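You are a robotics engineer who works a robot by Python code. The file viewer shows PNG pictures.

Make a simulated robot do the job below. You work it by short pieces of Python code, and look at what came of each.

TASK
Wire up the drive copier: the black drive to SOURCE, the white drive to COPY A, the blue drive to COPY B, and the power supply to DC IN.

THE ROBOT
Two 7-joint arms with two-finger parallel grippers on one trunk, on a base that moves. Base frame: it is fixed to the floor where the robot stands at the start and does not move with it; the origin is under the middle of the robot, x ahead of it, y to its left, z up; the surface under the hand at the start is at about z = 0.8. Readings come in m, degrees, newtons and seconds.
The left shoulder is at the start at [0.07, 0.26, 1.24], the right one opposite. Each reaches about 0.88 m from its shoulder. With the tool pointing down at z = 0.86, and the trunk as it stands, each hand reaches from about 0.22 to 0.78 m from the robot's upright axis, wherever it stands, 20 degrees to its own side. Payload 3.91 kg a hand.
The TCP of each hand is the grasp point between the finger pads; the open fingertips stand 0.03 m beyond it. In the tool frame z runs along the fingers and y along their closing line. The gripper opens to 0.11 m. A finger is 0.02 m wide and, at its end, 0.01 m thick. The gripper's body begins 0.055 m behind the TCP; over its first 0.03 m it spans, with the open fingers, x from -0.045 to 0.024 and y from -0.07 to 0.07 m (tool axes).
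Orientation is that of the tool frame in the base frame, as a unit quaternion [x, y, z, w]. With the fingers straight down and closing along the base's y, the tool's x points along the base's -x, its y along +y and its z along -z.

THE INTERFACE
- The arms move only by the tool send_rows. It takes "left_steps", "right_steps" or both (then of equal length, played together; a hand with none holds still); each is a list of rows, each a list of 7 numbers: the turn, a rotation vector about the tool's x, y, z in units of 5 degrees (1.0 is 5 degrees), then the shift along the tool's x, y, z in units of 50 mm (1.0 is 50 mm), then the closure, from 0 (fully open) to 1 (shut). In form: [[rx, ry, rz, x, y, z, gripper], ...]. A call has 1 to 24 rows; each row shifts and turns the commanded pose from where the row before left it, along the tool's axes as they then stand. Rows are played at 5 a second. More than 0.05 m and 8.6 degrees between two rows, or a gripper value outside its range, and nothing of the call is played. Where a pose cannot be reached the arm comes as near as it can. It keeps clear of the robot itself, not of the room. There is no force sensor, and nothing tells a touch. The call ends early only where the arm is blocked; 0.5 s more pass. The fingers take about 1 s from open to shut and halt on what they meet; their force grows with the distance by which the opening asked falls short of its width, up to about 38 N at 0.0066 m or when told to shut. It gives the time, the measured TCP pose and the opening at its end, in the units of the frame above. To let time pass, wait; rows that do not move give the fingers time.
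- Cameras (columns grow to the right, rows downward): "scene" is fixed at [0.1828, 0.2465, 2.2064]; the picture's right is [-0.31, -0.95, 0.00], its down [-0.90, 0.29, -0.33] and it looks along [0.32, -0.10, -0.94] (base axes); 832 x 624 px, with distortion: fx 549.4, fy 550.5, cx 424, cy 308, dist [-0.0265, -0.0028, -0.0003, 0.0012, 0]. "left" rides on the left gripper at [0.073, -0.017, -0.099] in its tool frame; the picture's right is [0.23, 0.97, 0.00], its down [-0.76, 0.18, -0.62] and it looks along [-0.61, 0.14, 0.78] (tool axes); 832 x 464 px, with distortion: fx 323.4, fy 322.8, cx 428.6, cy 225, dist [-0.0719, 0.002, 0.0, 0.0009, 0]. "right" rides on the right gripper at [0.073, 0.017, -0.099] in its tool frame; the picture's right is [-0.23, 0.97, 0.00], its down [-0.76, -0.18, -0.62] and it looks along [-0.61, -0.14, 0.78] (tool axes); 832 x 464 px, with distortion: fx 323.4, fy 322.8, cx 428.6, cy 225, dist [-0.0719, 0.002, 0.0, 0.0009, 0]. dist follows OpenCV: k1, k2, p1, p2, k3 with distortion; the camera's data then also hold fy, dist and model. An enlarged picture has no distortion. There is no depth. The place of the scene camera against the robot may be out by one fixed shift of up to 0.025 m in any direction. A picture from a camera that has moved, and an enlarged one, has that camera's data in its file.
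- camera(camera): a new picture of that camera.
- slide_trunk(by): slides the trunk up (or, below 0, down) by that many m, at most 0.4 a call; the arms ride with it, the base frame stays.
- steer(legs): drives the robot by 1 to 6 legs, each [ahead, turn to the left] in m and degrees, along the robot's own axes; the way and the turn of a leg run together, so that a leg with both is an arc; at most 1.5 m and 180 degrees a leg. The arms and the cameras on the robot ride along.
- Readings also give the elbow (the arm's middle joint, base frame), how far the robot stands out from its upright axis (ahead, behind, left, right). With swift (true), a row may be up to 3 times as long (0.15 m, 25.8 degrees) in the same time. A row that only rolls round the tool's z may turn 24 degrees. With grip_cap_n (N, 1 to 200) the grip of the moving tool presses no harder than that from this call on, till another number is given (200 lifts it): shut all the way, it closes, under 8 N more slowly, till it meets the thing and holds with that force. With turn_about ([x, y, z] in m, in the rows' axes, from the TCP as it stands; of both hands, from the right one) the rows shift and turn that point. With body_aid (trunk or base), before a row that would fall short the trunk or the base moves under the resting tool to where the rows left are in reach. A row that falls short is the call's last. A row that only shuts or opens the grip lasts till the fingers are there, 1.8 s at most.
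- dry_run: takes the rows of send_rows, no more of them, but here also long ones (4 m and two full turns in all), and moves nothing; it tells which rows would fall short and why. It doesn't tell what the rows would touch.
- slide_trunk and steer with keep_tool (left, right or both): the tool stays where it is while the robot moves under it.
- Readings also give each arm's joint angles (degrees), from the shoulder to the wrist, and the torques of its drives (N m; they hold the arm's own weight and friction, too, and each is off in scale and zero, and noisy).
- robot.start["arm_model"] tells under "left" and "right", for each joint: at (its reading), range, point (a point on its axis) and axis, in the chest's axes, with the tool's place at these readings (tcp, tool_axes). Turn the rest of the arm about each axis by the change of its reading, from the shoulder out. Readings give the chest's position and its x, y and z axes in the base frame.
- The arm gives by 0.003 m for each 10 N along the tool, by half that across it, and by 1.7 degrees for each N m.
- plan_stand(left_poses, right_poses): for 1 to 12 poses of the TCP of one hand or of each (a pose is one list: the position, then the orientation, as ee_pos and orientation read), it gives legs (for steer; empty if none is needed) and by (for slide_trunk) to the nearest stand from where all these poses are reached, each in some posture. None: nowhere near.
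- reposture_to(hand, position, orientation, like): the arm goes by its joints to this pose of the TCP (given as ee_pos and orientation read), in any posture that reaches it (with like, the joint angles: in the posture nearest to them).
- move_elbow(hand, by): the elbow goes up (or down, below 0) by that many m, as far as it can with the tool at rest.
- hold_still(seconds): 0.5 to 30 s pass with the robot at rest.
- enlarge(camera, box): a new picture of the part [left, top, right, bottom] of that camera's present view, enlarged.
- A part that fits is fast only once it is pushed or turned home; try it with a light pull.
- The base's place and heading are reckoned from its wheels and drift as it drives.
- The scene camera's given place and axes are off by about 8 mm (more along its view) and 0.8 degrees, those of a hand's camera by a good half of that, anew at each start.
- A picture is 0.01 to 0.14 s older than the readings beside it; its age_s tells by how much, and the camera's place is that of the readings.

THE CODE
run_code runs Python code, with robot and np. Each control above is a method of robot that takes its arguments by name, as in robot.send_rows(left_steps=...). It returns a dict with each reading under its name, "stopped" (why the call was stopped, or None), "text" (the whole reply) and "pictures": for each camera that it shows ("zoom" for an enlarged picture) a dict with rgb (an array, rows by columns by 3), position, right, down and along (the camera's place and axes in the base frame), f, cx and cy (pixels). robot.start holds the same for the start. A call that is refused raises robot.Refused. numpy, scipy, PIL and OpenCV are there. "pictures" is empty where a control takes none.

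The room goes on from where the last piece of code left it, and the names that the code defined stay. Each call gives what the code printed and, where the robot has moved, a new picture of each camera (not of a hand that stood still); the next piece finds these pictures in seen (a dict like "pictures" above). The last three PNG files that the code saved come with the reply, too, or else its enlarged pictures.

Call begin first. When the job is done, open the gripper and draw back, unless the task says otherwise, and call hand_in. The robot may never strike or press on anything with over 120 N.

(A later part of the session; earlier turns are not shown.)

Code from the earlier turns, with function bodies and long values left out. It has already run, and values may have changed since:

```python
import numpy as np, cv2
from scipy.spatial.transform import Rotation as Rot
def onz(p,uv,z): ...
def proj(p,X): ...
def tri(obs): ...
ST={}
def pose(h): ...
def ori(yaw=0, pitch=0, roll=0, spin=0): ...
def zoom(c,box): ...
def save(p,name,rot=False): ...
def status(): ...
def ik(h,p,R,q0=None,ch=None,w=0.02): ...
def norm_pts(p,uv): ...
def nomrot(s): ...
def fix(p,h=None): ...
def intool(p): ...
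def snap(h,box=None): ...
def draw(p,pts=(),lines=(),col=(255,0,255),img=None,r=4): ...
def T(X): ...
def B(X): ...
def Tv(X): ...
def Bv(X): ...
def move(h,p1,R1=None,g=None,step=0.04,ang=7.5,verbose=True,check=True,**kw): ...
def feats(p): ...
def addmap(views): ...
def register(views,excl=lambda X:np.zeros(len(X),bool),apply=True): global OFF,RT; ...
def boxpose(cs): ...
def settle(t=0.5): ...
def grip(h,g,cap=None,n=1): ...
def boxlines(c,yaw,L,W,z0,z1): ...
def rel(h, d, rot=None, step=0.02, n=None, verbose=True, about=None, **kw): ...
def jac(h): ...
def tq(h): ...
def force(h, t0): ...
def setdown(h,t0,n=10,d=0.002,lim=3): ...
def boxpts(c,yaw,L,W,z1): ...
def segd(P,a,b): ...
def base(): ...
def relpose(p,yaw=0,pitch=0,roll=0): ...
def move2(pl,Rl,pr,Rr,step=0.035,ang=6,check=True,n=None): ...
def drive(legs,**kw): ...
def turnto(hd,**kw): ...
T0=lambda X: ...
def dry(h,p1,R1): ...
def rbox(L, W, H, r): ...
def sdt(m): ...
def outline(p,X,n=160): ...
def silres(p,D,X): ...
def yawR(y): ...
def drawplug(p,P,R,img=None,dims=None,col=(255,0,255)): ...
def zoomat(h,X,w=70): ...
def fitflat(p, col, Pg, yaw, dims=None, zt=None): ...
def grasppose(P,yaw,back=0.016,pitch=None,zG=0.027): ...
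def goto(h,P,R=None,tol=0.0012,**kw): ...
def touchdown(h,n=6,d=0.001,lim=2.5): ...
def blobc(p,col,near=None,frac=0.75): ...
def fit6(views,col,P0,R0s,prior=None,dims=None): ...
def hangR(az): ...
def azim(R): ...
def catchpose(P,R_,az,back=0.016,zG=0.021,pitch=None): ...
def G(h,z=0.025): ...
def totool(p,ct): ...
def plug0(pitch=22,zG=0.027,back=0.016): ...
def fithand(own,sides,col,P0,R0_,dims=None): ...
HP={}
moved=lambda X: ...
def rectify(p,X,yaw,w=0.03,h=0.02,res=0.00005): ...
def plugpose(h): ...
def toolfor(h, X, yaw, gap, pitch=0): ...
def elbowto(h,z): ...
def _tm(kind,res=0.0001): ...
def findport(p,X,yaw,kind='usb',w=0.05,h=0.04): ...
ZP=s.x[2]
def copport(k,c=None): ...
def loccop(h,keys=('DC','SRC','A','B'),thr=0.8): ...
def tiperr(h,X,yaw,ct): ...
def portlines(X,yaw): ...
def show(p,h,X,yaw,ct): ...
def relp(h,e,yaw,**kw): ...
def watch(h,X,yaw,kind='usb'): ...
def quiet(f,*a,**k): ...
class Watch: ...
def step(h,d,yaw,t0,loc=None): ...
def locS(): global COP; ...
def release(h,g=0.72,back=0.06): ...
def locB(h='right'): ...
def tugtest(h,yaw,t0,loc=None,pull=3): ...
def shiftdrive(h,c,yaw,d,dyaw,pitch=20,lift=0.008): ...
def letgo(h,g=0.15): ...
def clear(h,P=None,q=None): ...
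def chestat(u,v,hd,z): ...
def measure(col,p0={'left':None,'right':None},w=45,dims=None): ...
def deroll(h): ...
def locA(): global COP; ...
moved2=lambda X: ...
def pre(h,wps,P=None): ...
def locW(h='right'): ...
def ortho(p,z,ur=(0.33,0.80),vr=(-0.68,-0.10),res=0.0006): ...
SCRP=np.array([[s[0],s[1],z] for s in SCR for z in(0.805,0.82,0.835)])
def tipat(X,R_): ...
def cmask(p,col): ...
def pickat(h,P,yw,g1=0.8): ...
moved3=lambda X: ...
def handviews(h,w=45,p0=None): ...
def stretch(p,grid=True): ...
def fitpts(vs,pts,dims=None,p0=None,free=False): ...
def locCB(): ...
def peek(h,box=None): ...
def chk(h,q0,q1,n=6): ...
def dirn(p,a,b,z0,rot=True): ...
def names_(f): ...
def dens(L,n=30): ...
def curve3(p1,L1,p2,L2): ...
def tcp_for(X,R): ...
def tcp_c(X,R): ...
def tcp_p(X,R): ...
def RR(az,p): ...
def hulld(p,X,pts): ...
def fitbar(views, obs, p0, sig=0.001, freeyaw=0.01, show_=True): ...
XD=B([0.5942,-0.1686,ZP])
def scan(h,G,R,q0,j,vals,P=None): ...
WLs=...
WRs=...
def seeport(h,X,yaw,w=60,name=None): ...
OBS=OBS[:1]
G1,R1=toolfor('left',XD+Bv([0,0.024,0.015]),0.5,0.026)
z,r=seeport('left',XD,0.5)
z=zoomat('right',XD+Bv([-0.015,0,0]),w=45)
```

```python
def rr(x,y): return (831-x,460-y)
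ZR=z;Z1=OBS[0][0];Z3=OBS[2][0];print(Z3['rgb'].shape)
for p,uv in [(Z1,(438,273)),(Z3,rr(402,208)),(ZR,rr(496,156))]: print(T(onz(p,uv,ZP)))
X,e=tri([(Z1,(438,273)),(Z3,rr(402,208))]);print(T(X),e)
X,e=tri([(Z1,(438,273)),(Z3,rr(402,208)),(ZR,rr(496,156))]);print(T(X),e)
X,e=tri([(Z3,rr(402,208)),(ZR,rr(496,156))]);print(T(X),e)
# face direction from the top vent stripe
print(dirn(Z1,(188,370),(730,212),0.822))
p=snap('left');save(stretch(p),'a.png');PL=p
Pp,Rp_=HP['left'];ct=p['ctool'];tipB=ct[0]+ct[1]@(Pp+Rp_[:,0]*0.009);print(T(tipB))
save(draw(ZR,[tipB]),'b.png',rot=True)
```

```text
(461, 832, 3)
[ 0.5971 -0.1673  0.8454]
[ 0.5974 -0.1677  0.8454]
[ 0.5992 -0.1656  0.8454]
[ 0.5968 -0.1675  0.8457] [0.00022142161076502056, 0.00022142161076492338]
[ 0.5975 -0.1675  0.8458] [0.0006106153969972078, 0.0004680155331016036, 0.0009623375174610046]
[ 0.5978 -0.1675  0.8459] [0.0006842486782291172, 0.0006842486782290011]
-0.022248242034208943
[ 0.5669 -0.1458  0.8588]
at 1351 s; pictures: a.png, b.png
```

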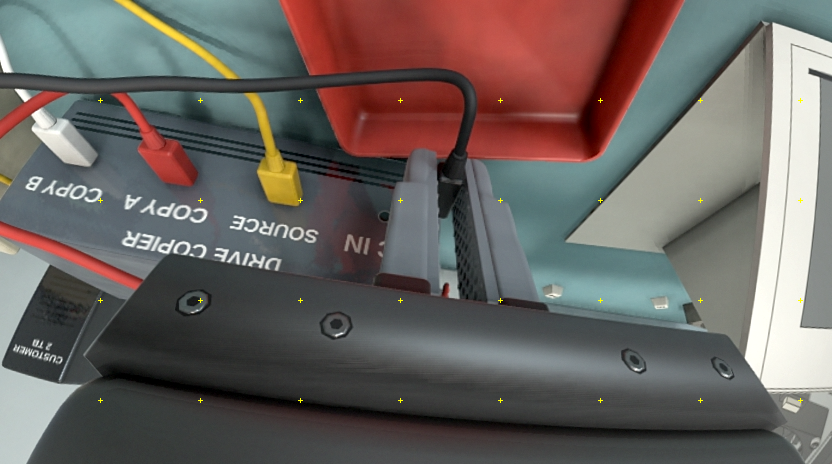

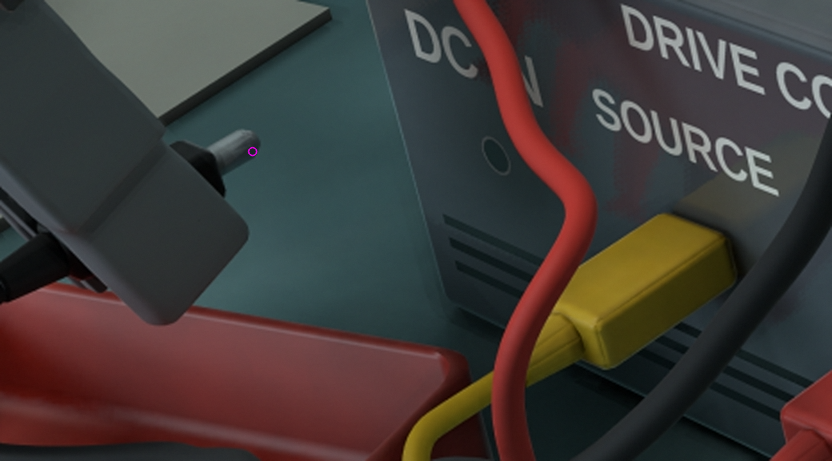

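```python
print(dirn(PL,(404,172),(78,113),0.822,rot=False),dirn(PL,(383,217),(95,163),ZP,rot=False))
XD=B([0.5972,-0.1675,0.8456]);YD=0.0
G1,R1=toolfor('left',XD,YD,0.02)
move('left',G1,R1,step=0.012)
G1,R1=toolfor('left',XD,YD,0.006)
goto('left',G1,R1,tol=0.0007,step=0.006);print(clear('left'))
def tipnow(h):
    p=snap(h,[400,180,480,224]);Pp,Rp_=HP[h];ct=p['ctool'];return ct[0]+ct[1]@(Pp+Rp_[:,0]*0.009),ct[1]@Rp_[:,0],p
tipB,ax,p=tipnow('left');print('port-tip',(Tv(XD-tipB)*1000).round(2),Tv(ax).round(3))
z=zoomat('right',XD+Bv([-0.01,0,0]),w=40);ZR=z
save(draw(z,[tipB,XD],img=stretch(z)),'a.png')
print(proj(z,tipB),proj(z,XD))
```

```text
0.8594229224008529 -0.116326238349302
left at T [ 0.5459 -0.1683  0.8642] err mm [ 2.4 -0.1  1.7] deg [-0.2 -0.1  0. ] w 0.0096 q [ 34  46 -76 101 -46 -60 144]
left at T [ 0.558  -0.1689  0.8619] err mm [ 0.5 -0.7 -0.6] w 0.0096 q [ 36  46 -77  98 -46 -58 144]
{'upper': 122, 'fore': 92, 'wrist': 106, 'body': 66, 'cam': 146, 'fing': 121}
port-tip [ 7.59  0.75 -0.04] [ 1.    -0.001 -0.006]
[397.8048 248.739 ] [360.1529 274.5536]
at 1357 s; pictures: scene, left, a.png
```

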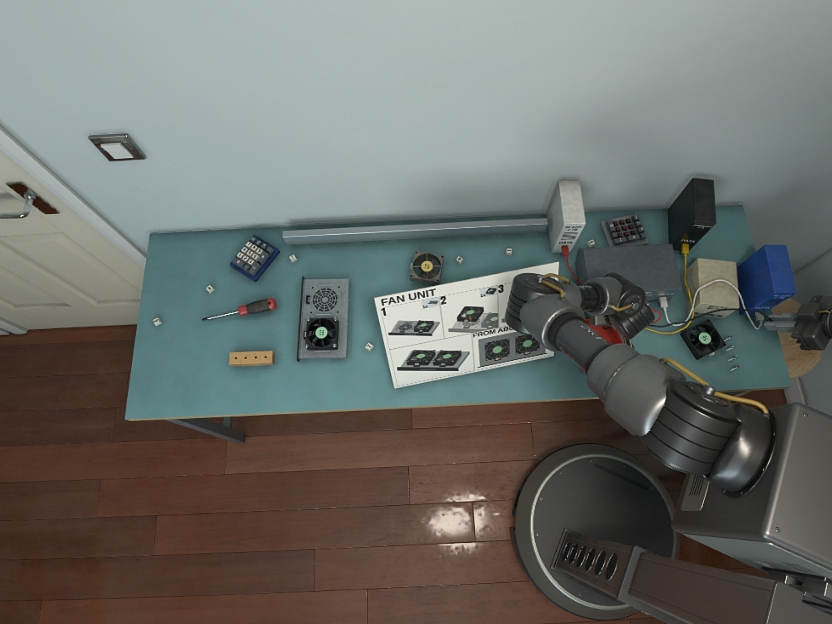

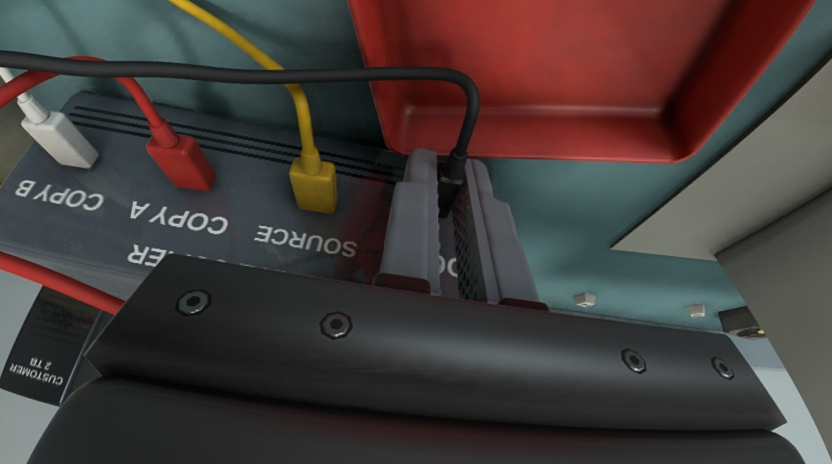

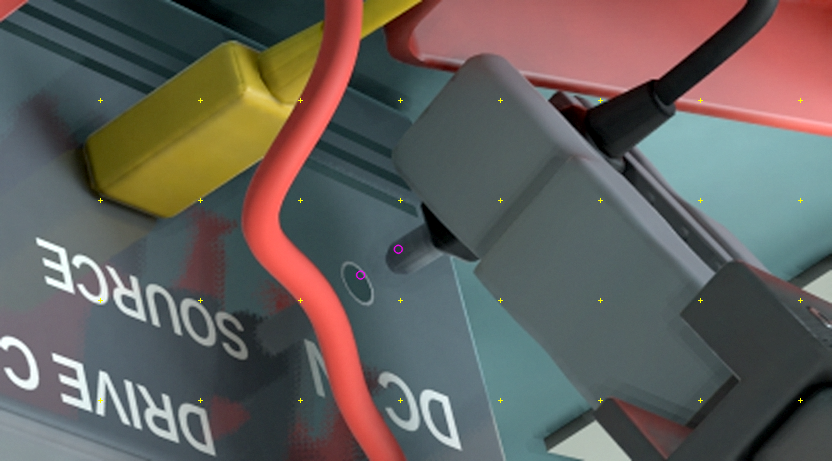

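```python
ims=[]
def stepD(h,e,X,yaw,t0,obs,w=40,crop=(280,170,520,350)):
    relp(h,e,yaw,n=1);settle()
    tipB,ax,p=tipnow(h);d=Rot.from_euler('z',-yaw,degrees=True).apply(Tv(X-tipB))*1000
    F=force(h,t0) if t0 is not None else np.zeros(3)
    print('port-tip',d.round(2),'F',np.round(F,1))
    if obs:
        z=zoomat(obs,X+Bv([-0.01,0,0]),w=w);ims.append(stretch(z,False)[crop[1]:crop[3],crop[0]:crop[2]])
    return d,F
d,F=stepD('left',[0.003,0.0006,-0.0002],XD,YD,None,'right')
d,F=stepD('left',[0.002,0.5*d[1]/1000,0.5*(d[2]-0.4)/1000],XD,YD,None,'right')
t0=tq('left')
d,F=stepD('left',[0.0015,0.5*d[1]/1000,0.5*(d[2]-0.4)/1000],XD,YD,t0,'right')
save(np.concatenate([cv2.resize(i,None,fx=2,fy=2,interpolation=cv2.INTER_CUBIC) for i in ims],1),'a.png')
```

```text
port-tip [ 3.64  0.03 -0.13] F [0. 0. 0.]
port-tip [1.92 0.69 0.41] F [0. 0. 0.]
port-tip [1.39 1.22 0.98] F [ 0.3  1.  -0.4]
at 1361 s; pictures: scene, left, a.png
```

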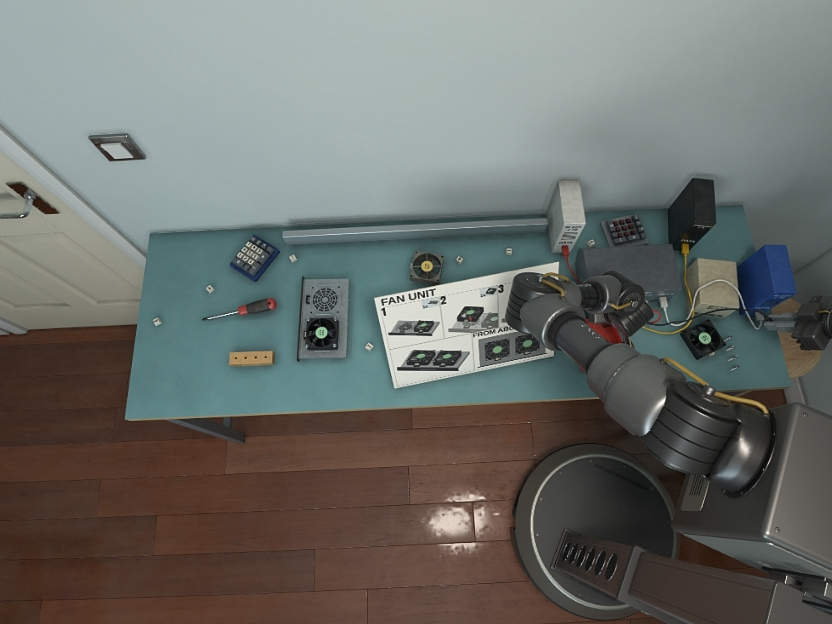

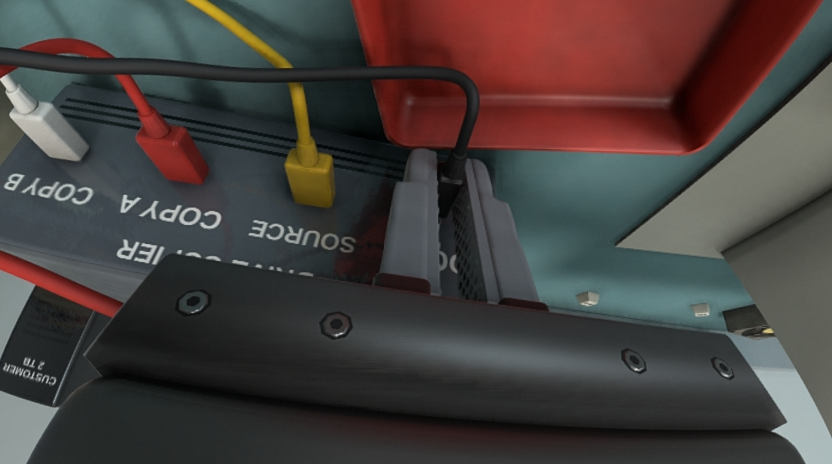

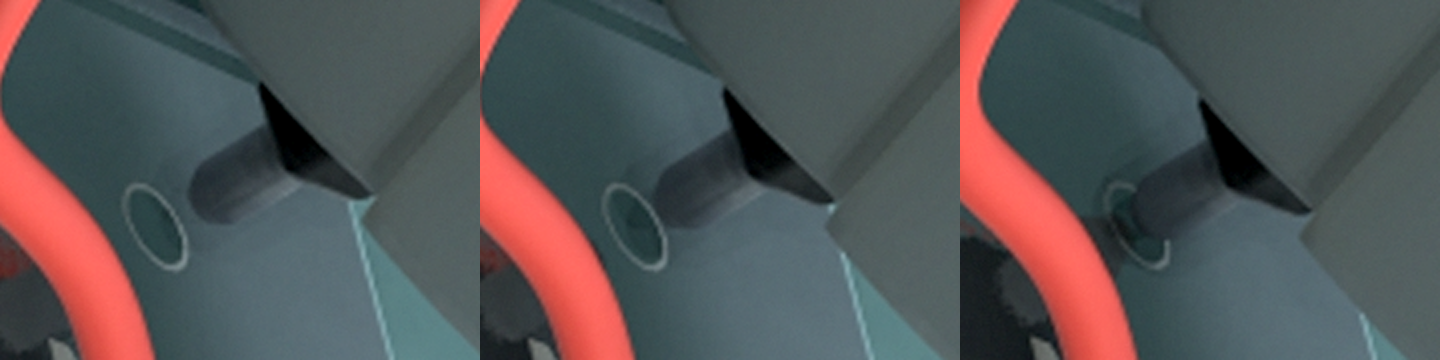

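```python
ims=[]
d,F=stepD('left',[0.0015,0.0004,0.0],XD,YD,t0,'right')
for i in range(5):
    d,F=stepD('left',[0.0015,0,0],XD,YD,t0,'right')
    if np.linalg.norm(F)>7: break
def strip(ims,name,n=3,f=2):
    L=[cv2.resize(i,None,fx=f,fy=f,interpolation=cv2.INTER_CUBIC) for i in ims]
    while len(L)%n: L.append(np.zeros_like(L[0]))
    save(np.concatenate([np.concatenate(L[k:k+n],1) for k in range(0,len(L),n)],0),name)
strip(ims,'a.png')
```

```text
port-tip [0.14 0.17 1.44] F [ 1.6 -0.1  0.9]
port-tip [-0.51 -0.45  0.47] F [ 4.9 -1.6 -0.5]
port-tip [-1.72 -0.18  0.27] F [3.8 0.4 2.5]
port-tip [-3.55 -0.23  0.07] F [ 6.3 -0.2  2. ]
port-tip [-3.6  -1.22 -0.25] F [ 6.5 -0.5  2.7]
at 1366 s; pictures: scene, left, a.png
```

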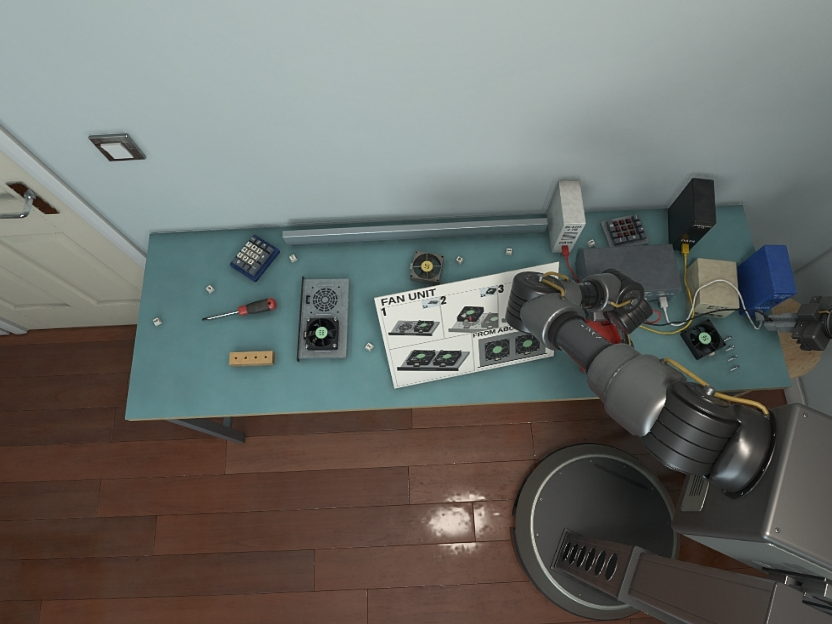

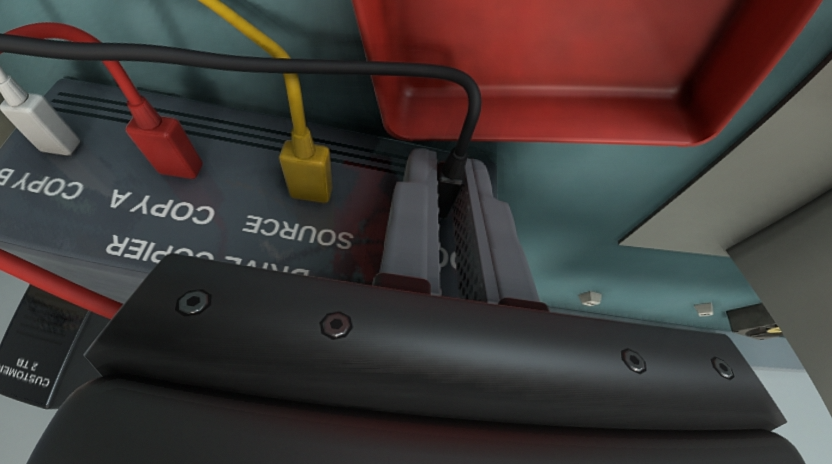

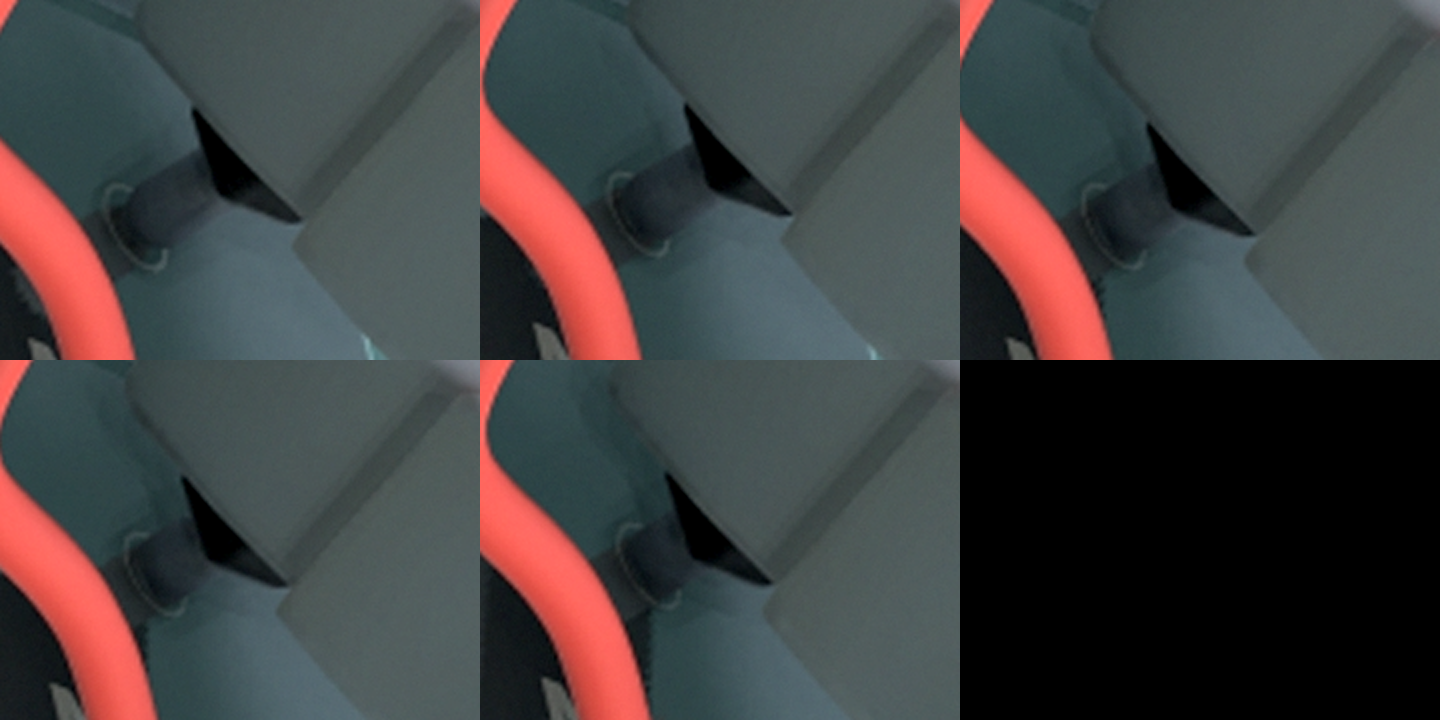

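```python
ims=[]
for i in range(6):
    d,F=stepD('left',[0.0015,0,-0.0001],XD,YD,t0,'right')
    if F[0]>13.5: break
strip(ims,'a.png')
```

```text
port-tip [-5.46  0.35  1.28] F [ 9.7 -0.7  0.5]
port-tip [-4.4   0.44  0.79] F [10.   0.4  3.5]
port-tip [-8.82  0.36  1.71] F [ 8.4 -0.6  0.9]
port-tip [-9.94 -0.25  1.29] F [ 9.7 -0.9 -1.3]
port-tip [-10.43   0.27   1.03] F [12.  -2.6 -3.6]
port-tip [-9.77 -0.13  0.88] F [13.8 -1.4 -2.1]
at 1372 s; pictures: scene, left, a.png
```

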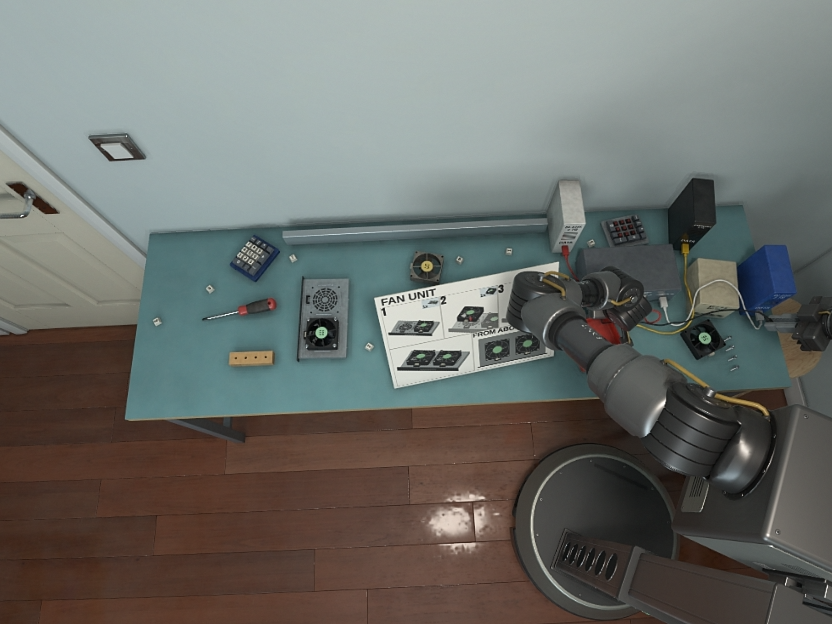

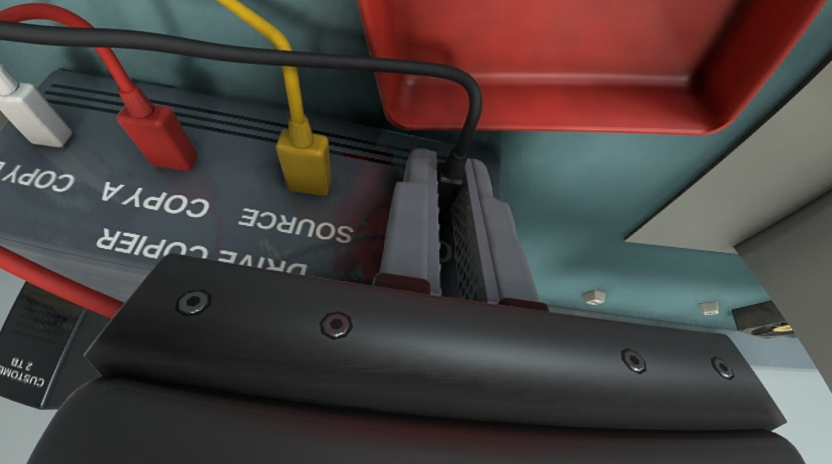

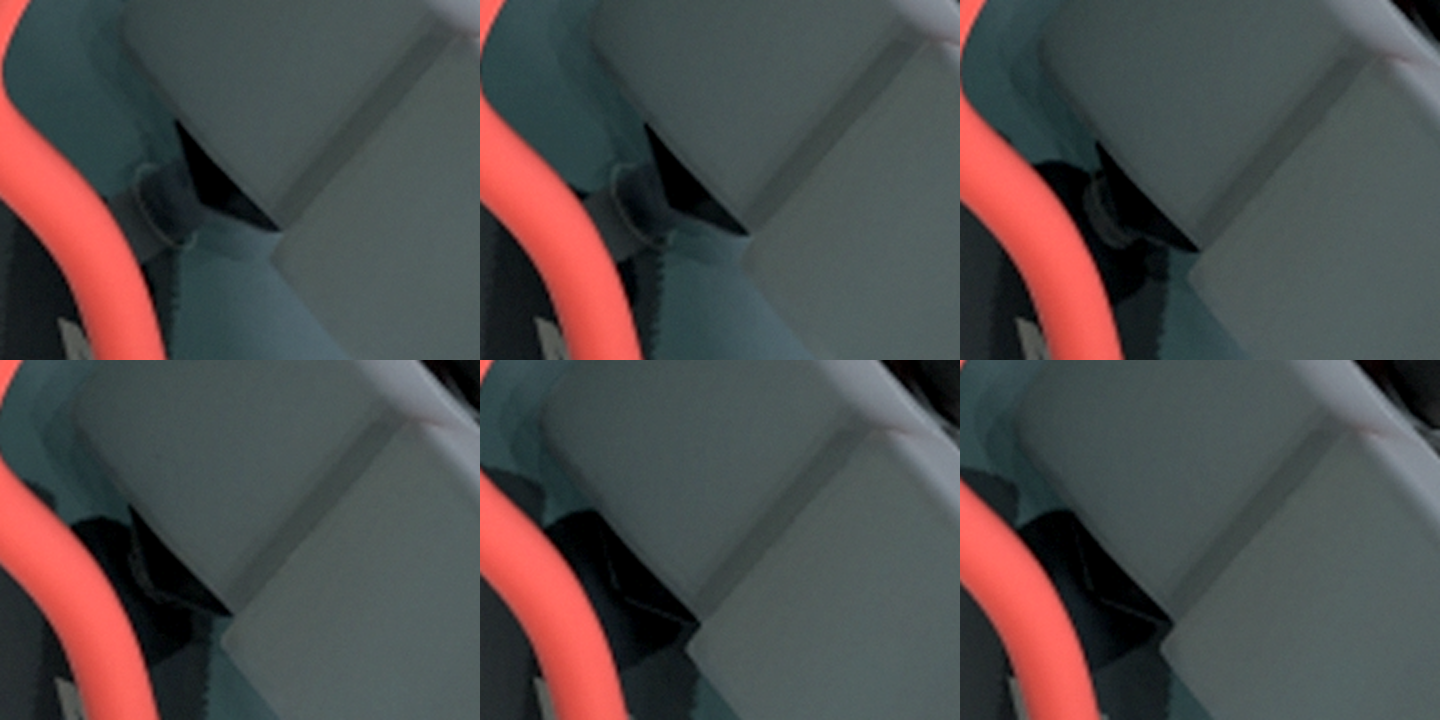

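```python
ims=[]
d,F=stepD('left',[-0.003,0,0],XD,YD,t0,'right')
for i in range(7):
    d,F=stepD('left',[-0.0011,0,0],XD,YD,t0,'right')
    if F[0]<-3.2: break
strip(ims,'a.png')
```

```text
port-tip [-9.62 -0.26  1.41] F [10.1 -1.6 -3. ]
port-tip [-9.63 -0.28  1.43] F [ 6.  -0.3 -0.1]
port-tip [-9.66 -1.13  1.74] F [ 4.8  0.  -0.1]
port-tip [-9.43 -0.08  0.42] F [-1.1 -2.2 -0.6]
port-tip [-9.37 -0.07  0.4 ] F [-2.9 -1.5 -0.3]
port-tip [-9.23  1.07 -0.06] F [-5.1 -1.7 -0. ]
at 1377 s; pictures: scene, a.png
```

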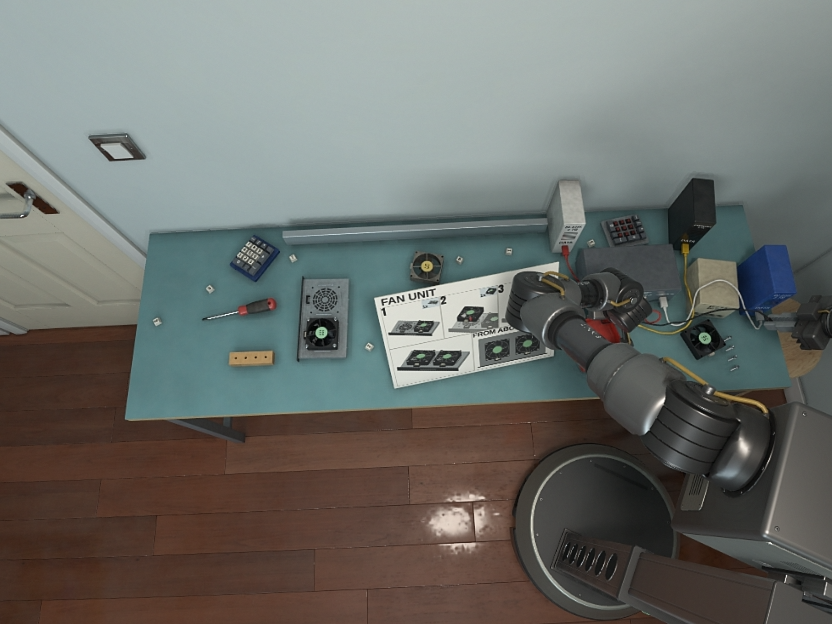

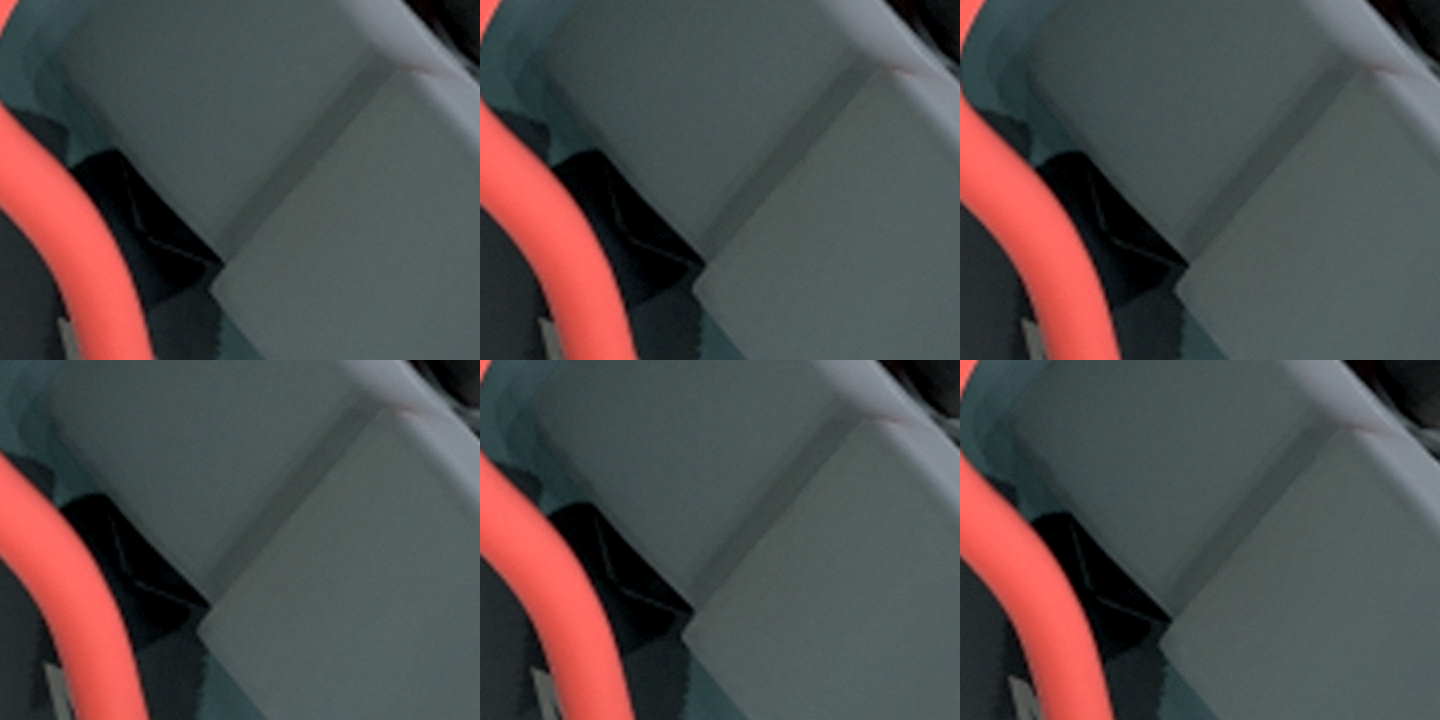

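```python
d,F=stepD('left',[0.003,0,0],XD,YD,t0,None)
grip('left',0.79);settle()
rel('left',[-0.012,0,0.035],step=0.008)
rel('left',[-0.01,-0.005,0.03],step=0.012);settle();print(clear('left'))
z=zoomat('right',XD+Bv([-0.01,0,0]),w=45);save(stretch(z,False),'a.png',rot=True)
z=zoomat('left',XD+Bv([-0.015,0,0]),w=80);save(stretch(z,False),'b.png',rot=True)
```

```text
port-tip [-10.01  -1.     1.64] F [ 3.2 -4.3 -5.4]
left width 0.0227 None
left at T [ 0.562  -0.1674  0.8964] moved mm [-13.5   1.4  34.8] w 0.0227
left at T [ 0.5532 -0.1727  0.9263] moved mm [-8.8 -5.3 29.9] w 0.0227
{'upper': 124, 'fore': 119, 'wrist': 133, 'body': 76, 'cam': 171, 'fing': 120}
at 1384 s; pictures: scene, left, a.png, b.png
```

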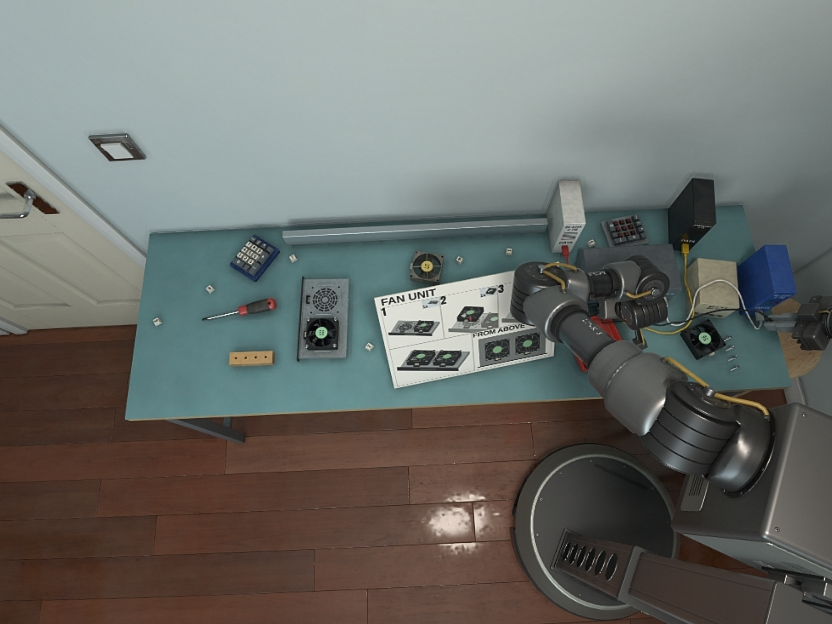

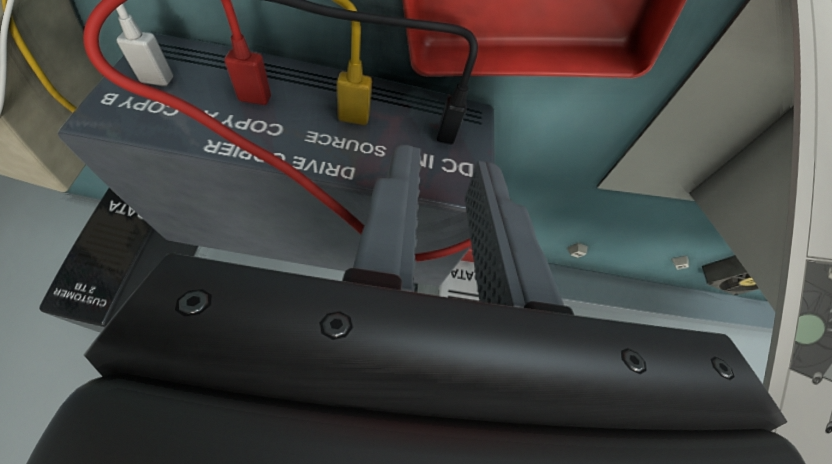

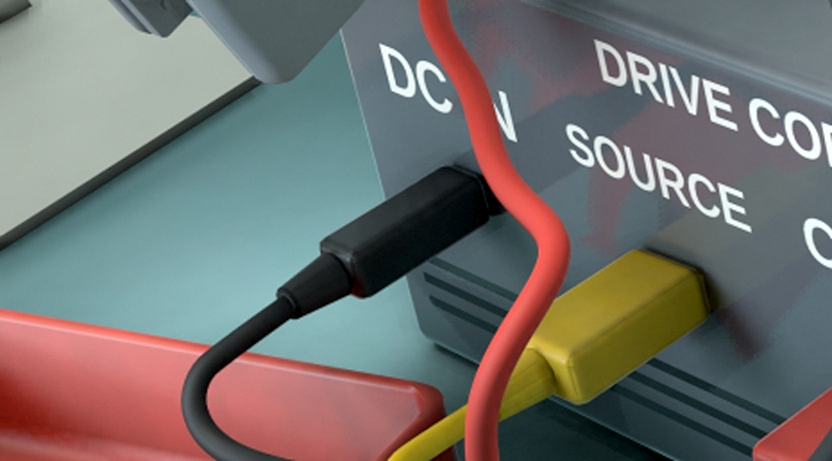

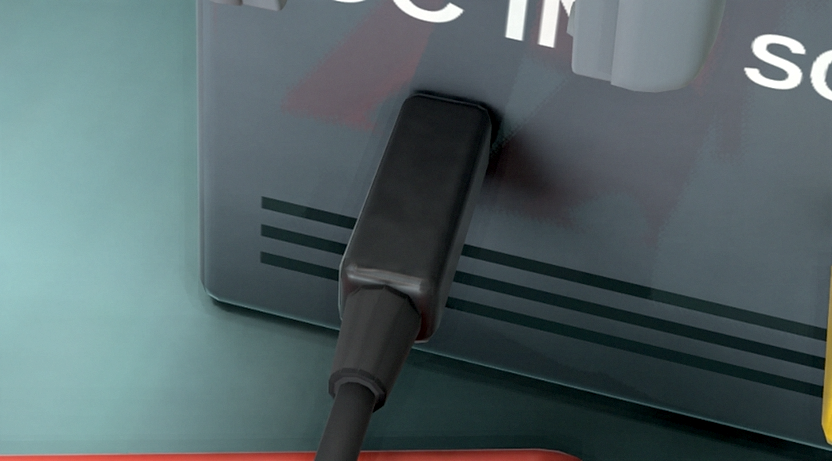

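```python
XO=B([0.554,-0.454,ZP])
z=zoomat('right',XO,w=60);ZO1=z;save(draw(z,[XO],img=stretch(z)),'a.png')
move('left',B([0.52,-0.19,0.98]),ori(-30,20),step=0.02,ang=5)
move('left',B([0.49,-0.24,1.02]),ori(-62,18),g=0.0,step=0.02,ang=5);settle();print(clear('left'))
z=zoomat('left',XO,w=60);ZO2=z;save(draw(z,[XO],img=stretch(z)),'b.png')
Gt=B([0.537,-0.451,0.870]);Rt_=ori(170,0)
u,v,hd=base()
for du,zc in [(0,1.426),(0,1.36),(0,1.30),(0.06,1.426),(0.06,1.36)]:
    ch=chestat(u+du*0.88,v-du*0.475,hd,zc)
    r=ik('right',Gt,Rt_,np.array([65,10,-100,70,-60,0,-50.]),ch,0.05);print(du,zc,np.round(r[0]).astype(int),np.round(r[1:3],2))
```

```text
left at T [ 0.5196 -0.1898  0.9819] err mm [-0.4  0.2  1.9] deg [ 0.1 -0.3 -0.4] w 0.0227 q [ 47  52 -75 122 -73 -50 145]
left at T [ 0.4904 -0.2402  1.0192] err mm [ 0.4 -0.2 -0.8] deg [-0.1 -0.   0.4] w 0.1101 q [ 58  48 -82 126 -72 -38 124]
{'upper': 168, 'fore': 183, 'wrist': 206, 'body': 165, 'cam': 192, 'fing': 179}
0 1.426 [  65  -23 -129   29  -52   11  -44] [3.24 0.  ]
0 1.36 [  71  -23 -119   32  -62    8  -47] [1.36 0.  ]
0 1.3 [  77  -23 -114   35  -69    9  -46] [0.08 0.  ]
0.06 1.426 [  40  -18  -43   36  -50  -70 -107] [0.   5.45]
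0.06 1.36 [  68  -18 -106   47  -69   -9  -42] [0.   5.01]
at 1388 s; pictures: scene, left, a.png, b.png
```

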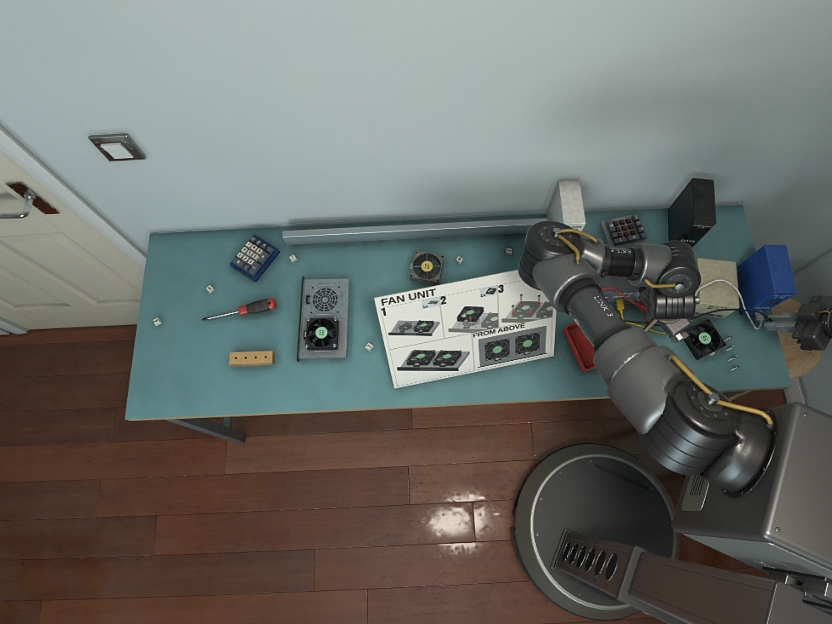

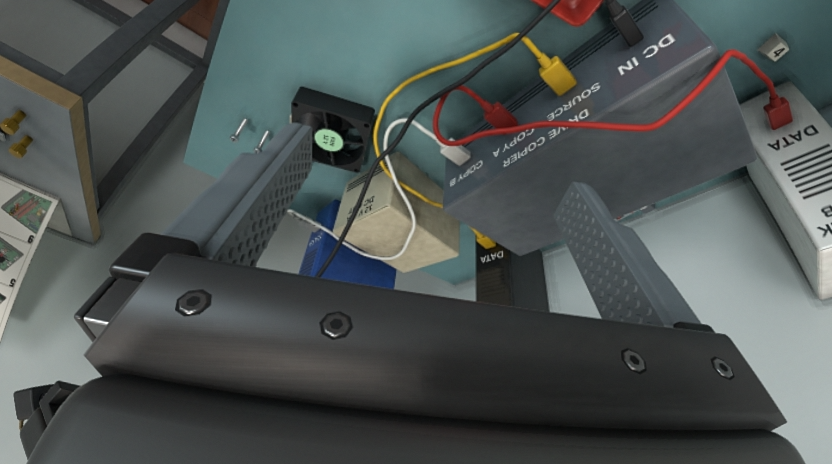

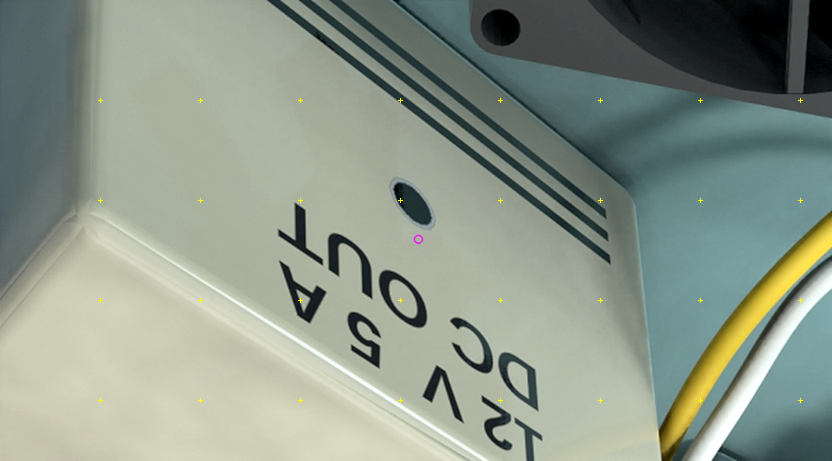

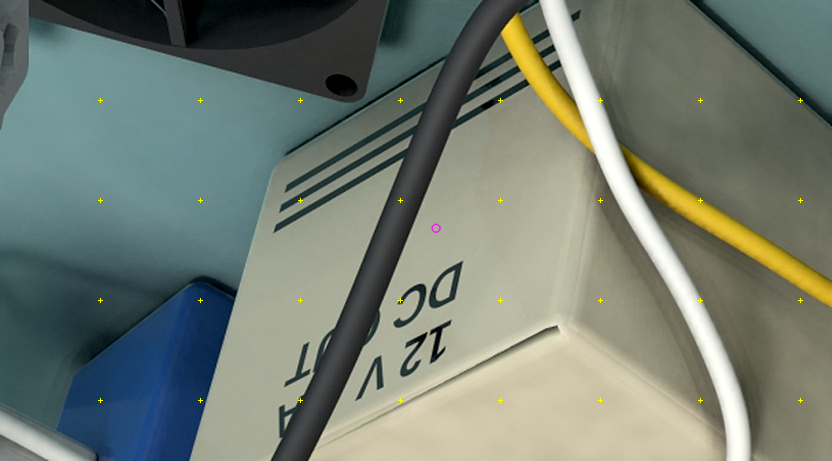

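```python
print(T(onz(ZO1,(412,203),ZP)),dirn(ZO1,(272,0),(609,259),0.822,rot=False))
PLn,RLn=pose('left')
for du,hd2,zc in [(0,-10,1.40),(0,0,1.40),(0.03,-5,1.38),(0.04,0,1.38),(0.04,5,1.38)]:
    ch=chestat(u+du,v,hd2,zc)
    r=ik('right',Gt,Rt_,np.array([65,10,-100,70,-60,0,-50.]),ch,0.05)
    r2=ik('left',PLn,RLn,np.array(ST['left_joint angles'],float),ch,0.05)
    print(du,hd2,zc,np.round(r[0]).astype(int),np.round(r[1:3],2),np.round(r2[0]).astype(int),np.round(r2[1:3],2),T(r2[3][3]).round(2) if len(r2)>3 else '')
```

```text
[ 0.5491 -0.4575  0.8454] -190.15577676523844
0 -10 1.4 [  67    4 -105   55  -63  -10  -38] [ 0.   20.51] [  81   25 -106  114  -59  -25  121] [ 0.   25.21] [0.5  0.05 1.34]
0 0 1.4 [  67   19 -106   72  -61  -13  -28] [ 0.   22.83] [  82   14 -105  104  -58  -20  113] [ 0.   25.64] [0.46 0.06 1.34]
0.03 -5 1.38 [  71   15 -110   78  -62  -13  -23] [ 0.   22.03] [  86   18 -109  117  -59  -24  126] [ 0.   24.87] [0.51 0.05 1.34]
0.04 0 1.38 [  70   23 -110   86  -61  -16  -18] [ 0.   22.62] [  86   13 -108  114  -59  -22  124] [ 0.   24.93] [0.5  0.05 1.34]
0.04 5 1.38 [  69   29 -109   92  -61  -19  -15] [ 0.   22.98] [  85    8 -107  109  -59  -20  120] [ 0.   25.01] [0.48 0.06 1.34]
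at 1388 s; pictures: none, as the robot has not moved
```

```python
elbowto('left',1.38)
turnto(-2,keep_tool='both');settle();status();print(clear('left'))
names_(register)
register([snap('left'),snap('right')],moved3,apply=False)
```

```text
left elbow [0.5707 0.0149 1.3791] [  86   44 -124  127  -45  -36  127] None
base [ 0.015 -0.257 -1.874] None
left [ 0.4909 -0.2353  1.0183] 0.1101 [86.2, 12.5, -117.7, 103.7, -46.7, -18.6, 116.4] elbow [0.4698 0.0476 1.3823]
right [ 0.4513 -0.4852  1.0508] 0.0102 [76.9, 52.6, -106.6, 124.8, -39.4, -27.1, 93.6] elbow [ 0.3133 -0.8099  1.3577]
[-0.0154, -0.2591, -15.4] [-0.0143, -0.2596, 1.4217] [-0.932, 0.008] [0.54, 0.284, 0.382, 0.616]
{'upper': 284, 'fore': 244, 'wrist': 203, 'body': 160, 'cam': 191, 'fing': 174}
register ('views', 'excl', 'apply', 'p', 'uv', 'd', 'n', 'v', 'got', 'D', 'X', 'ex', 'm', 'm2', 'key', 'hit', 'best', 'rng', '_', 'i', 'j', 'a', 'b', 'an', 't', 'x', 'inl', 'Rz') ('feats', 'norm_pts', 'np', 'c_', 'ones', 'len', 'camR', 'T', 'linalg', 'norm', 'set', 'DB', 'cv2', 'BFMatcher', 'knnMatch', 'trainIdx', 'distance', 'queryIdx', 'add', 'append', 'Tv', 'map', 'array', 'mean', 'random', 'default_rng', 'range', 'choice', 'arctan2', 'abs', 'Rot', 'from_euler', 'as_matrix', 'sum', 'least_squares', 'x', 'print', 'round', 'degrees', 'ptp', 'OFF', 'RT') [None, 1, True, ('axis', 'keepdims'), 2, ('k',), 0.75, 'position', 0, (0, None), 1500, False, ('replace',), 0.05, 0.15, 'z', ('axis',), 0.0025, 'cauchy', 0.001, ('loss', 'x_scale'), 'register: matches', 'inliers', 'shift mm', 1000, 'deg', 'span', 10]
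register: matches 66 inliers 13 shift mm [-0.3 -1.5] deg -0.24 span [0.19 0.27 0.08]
at 1395 s; pictures: scene, right, left
```

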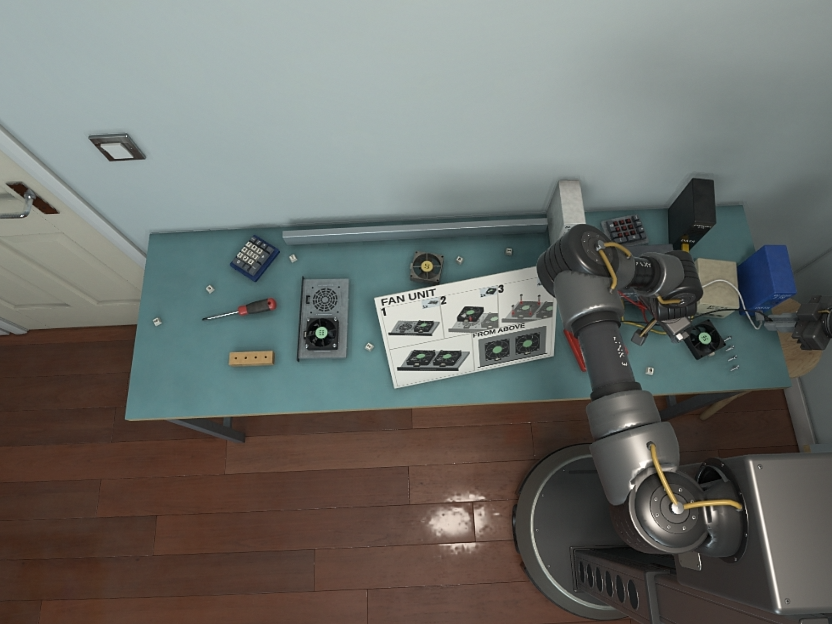

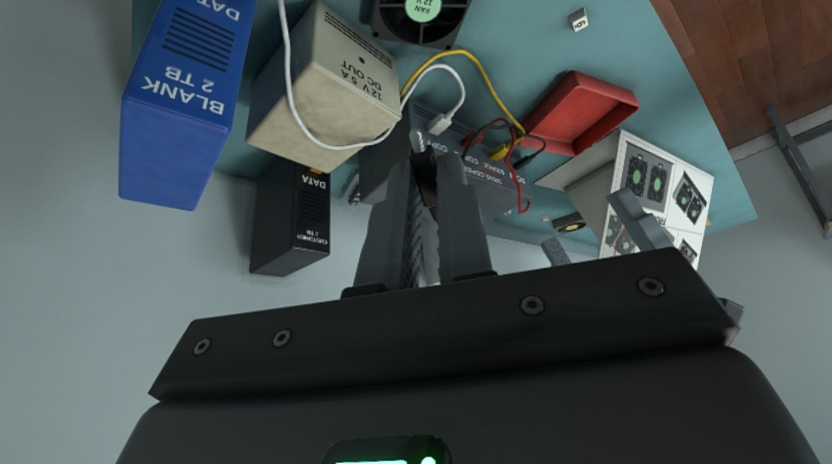

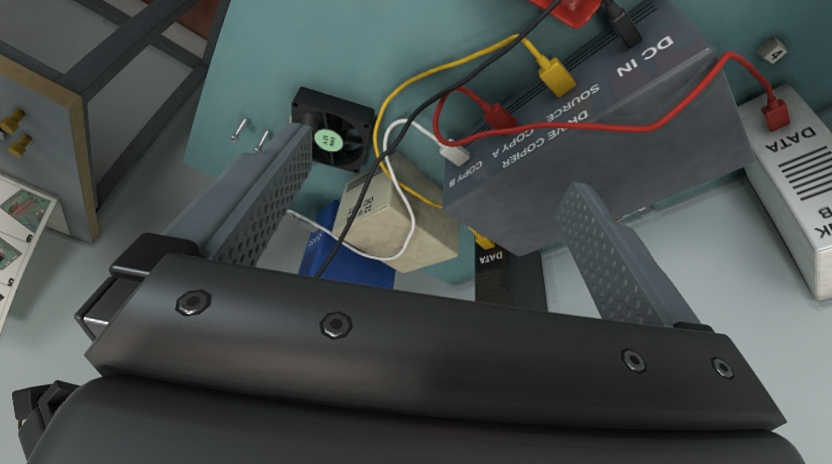

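```python
XO=B([0.5491,-0.454,ZP])
z=zoomat('right',XO,w=60);ZO1=z;save(draw(z,[XO],img=stretch(z)),'a.png')
W=[(B([0.47,-0.47,1.04]),ori(100,15)),(B([0.49,-0.46,1.03]),ori(140,5)),(B([0.50,-0.45,1.0]),ori(170,0))]
pre('right',W+[(Gt,Rt_)],SCRP)
for P_,R_ in W: move('right',P_,R_,step=0.012,ang=5)
settle()
z=zoomat('left',XO,w=60);ZO2=z;save(draw(z,[XO],img=stretch(z)),'b.png')
z=zoom('scene',[570,230,800,400]);save(z,'c.png')
```

```text
[ 0.47 -0.47  1.04] [  84   38 -107  108  -59   -3   56] 0.0 25 [ 0.39 -0.74  1.38] {'upper': 534, 'fore': 420, 'wrist': 290, 'body': 250, 'cam': 272, 'fing': 173}
[ 0.49 -0.46  1.03] [  89   26 -116  101  -62   -1   22] 0.0 22 [ 0.43 -0.67  1.4 ] {'upper': 532, 'fore': 417, 'wrist': 285, 'body': 246, 'cam': 275, 'fing': 164}
[ 0.5  -0.45  1.  ] [  85   22 -116   97  -62   -8   -7] 0.0 22 [ 0.43 -0.64  1.38] {'upper': 505, 'fore': 389, 'wrist': 257, 'body': 218, 'cam': 258, 'fing': 136}
[ 0.537 -0.451  0.87 ] [  64   16 -103   65  -61  -14  -34] 0.0 23 [ 0.41 -0.61  1.25] {'upper': 374, 'fore': 263, 'wrist': 136, 'body': 88, 'cam': 162, 'fing': 42}
right at T [ 0.4707 -0.4699  1.0411] err mm [0.7 0.1 1.1] deg [ 0.1 -0.2 -0.2] w 0.0102 q [  87   37 -112  109  -55   -2   57]
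right at T [ 0.4886 -0.4593  1.0289] err mm [-1.4  0.7 -1.1] deg [-0.3  0.  -0. ] w 0.0102 q [  89   25 -118  100  -60   -1   23]
right at T [ 0.4992 -0.4497  1.0006] err mm [-0.8  0.3  0.6] deg [0.4 0.2 0.1] w 0.0102 q [  88   20 -123   97  -56   -6   -6]
at 1402 s; pictures: scene, right, a.png, b.png, c.png
```

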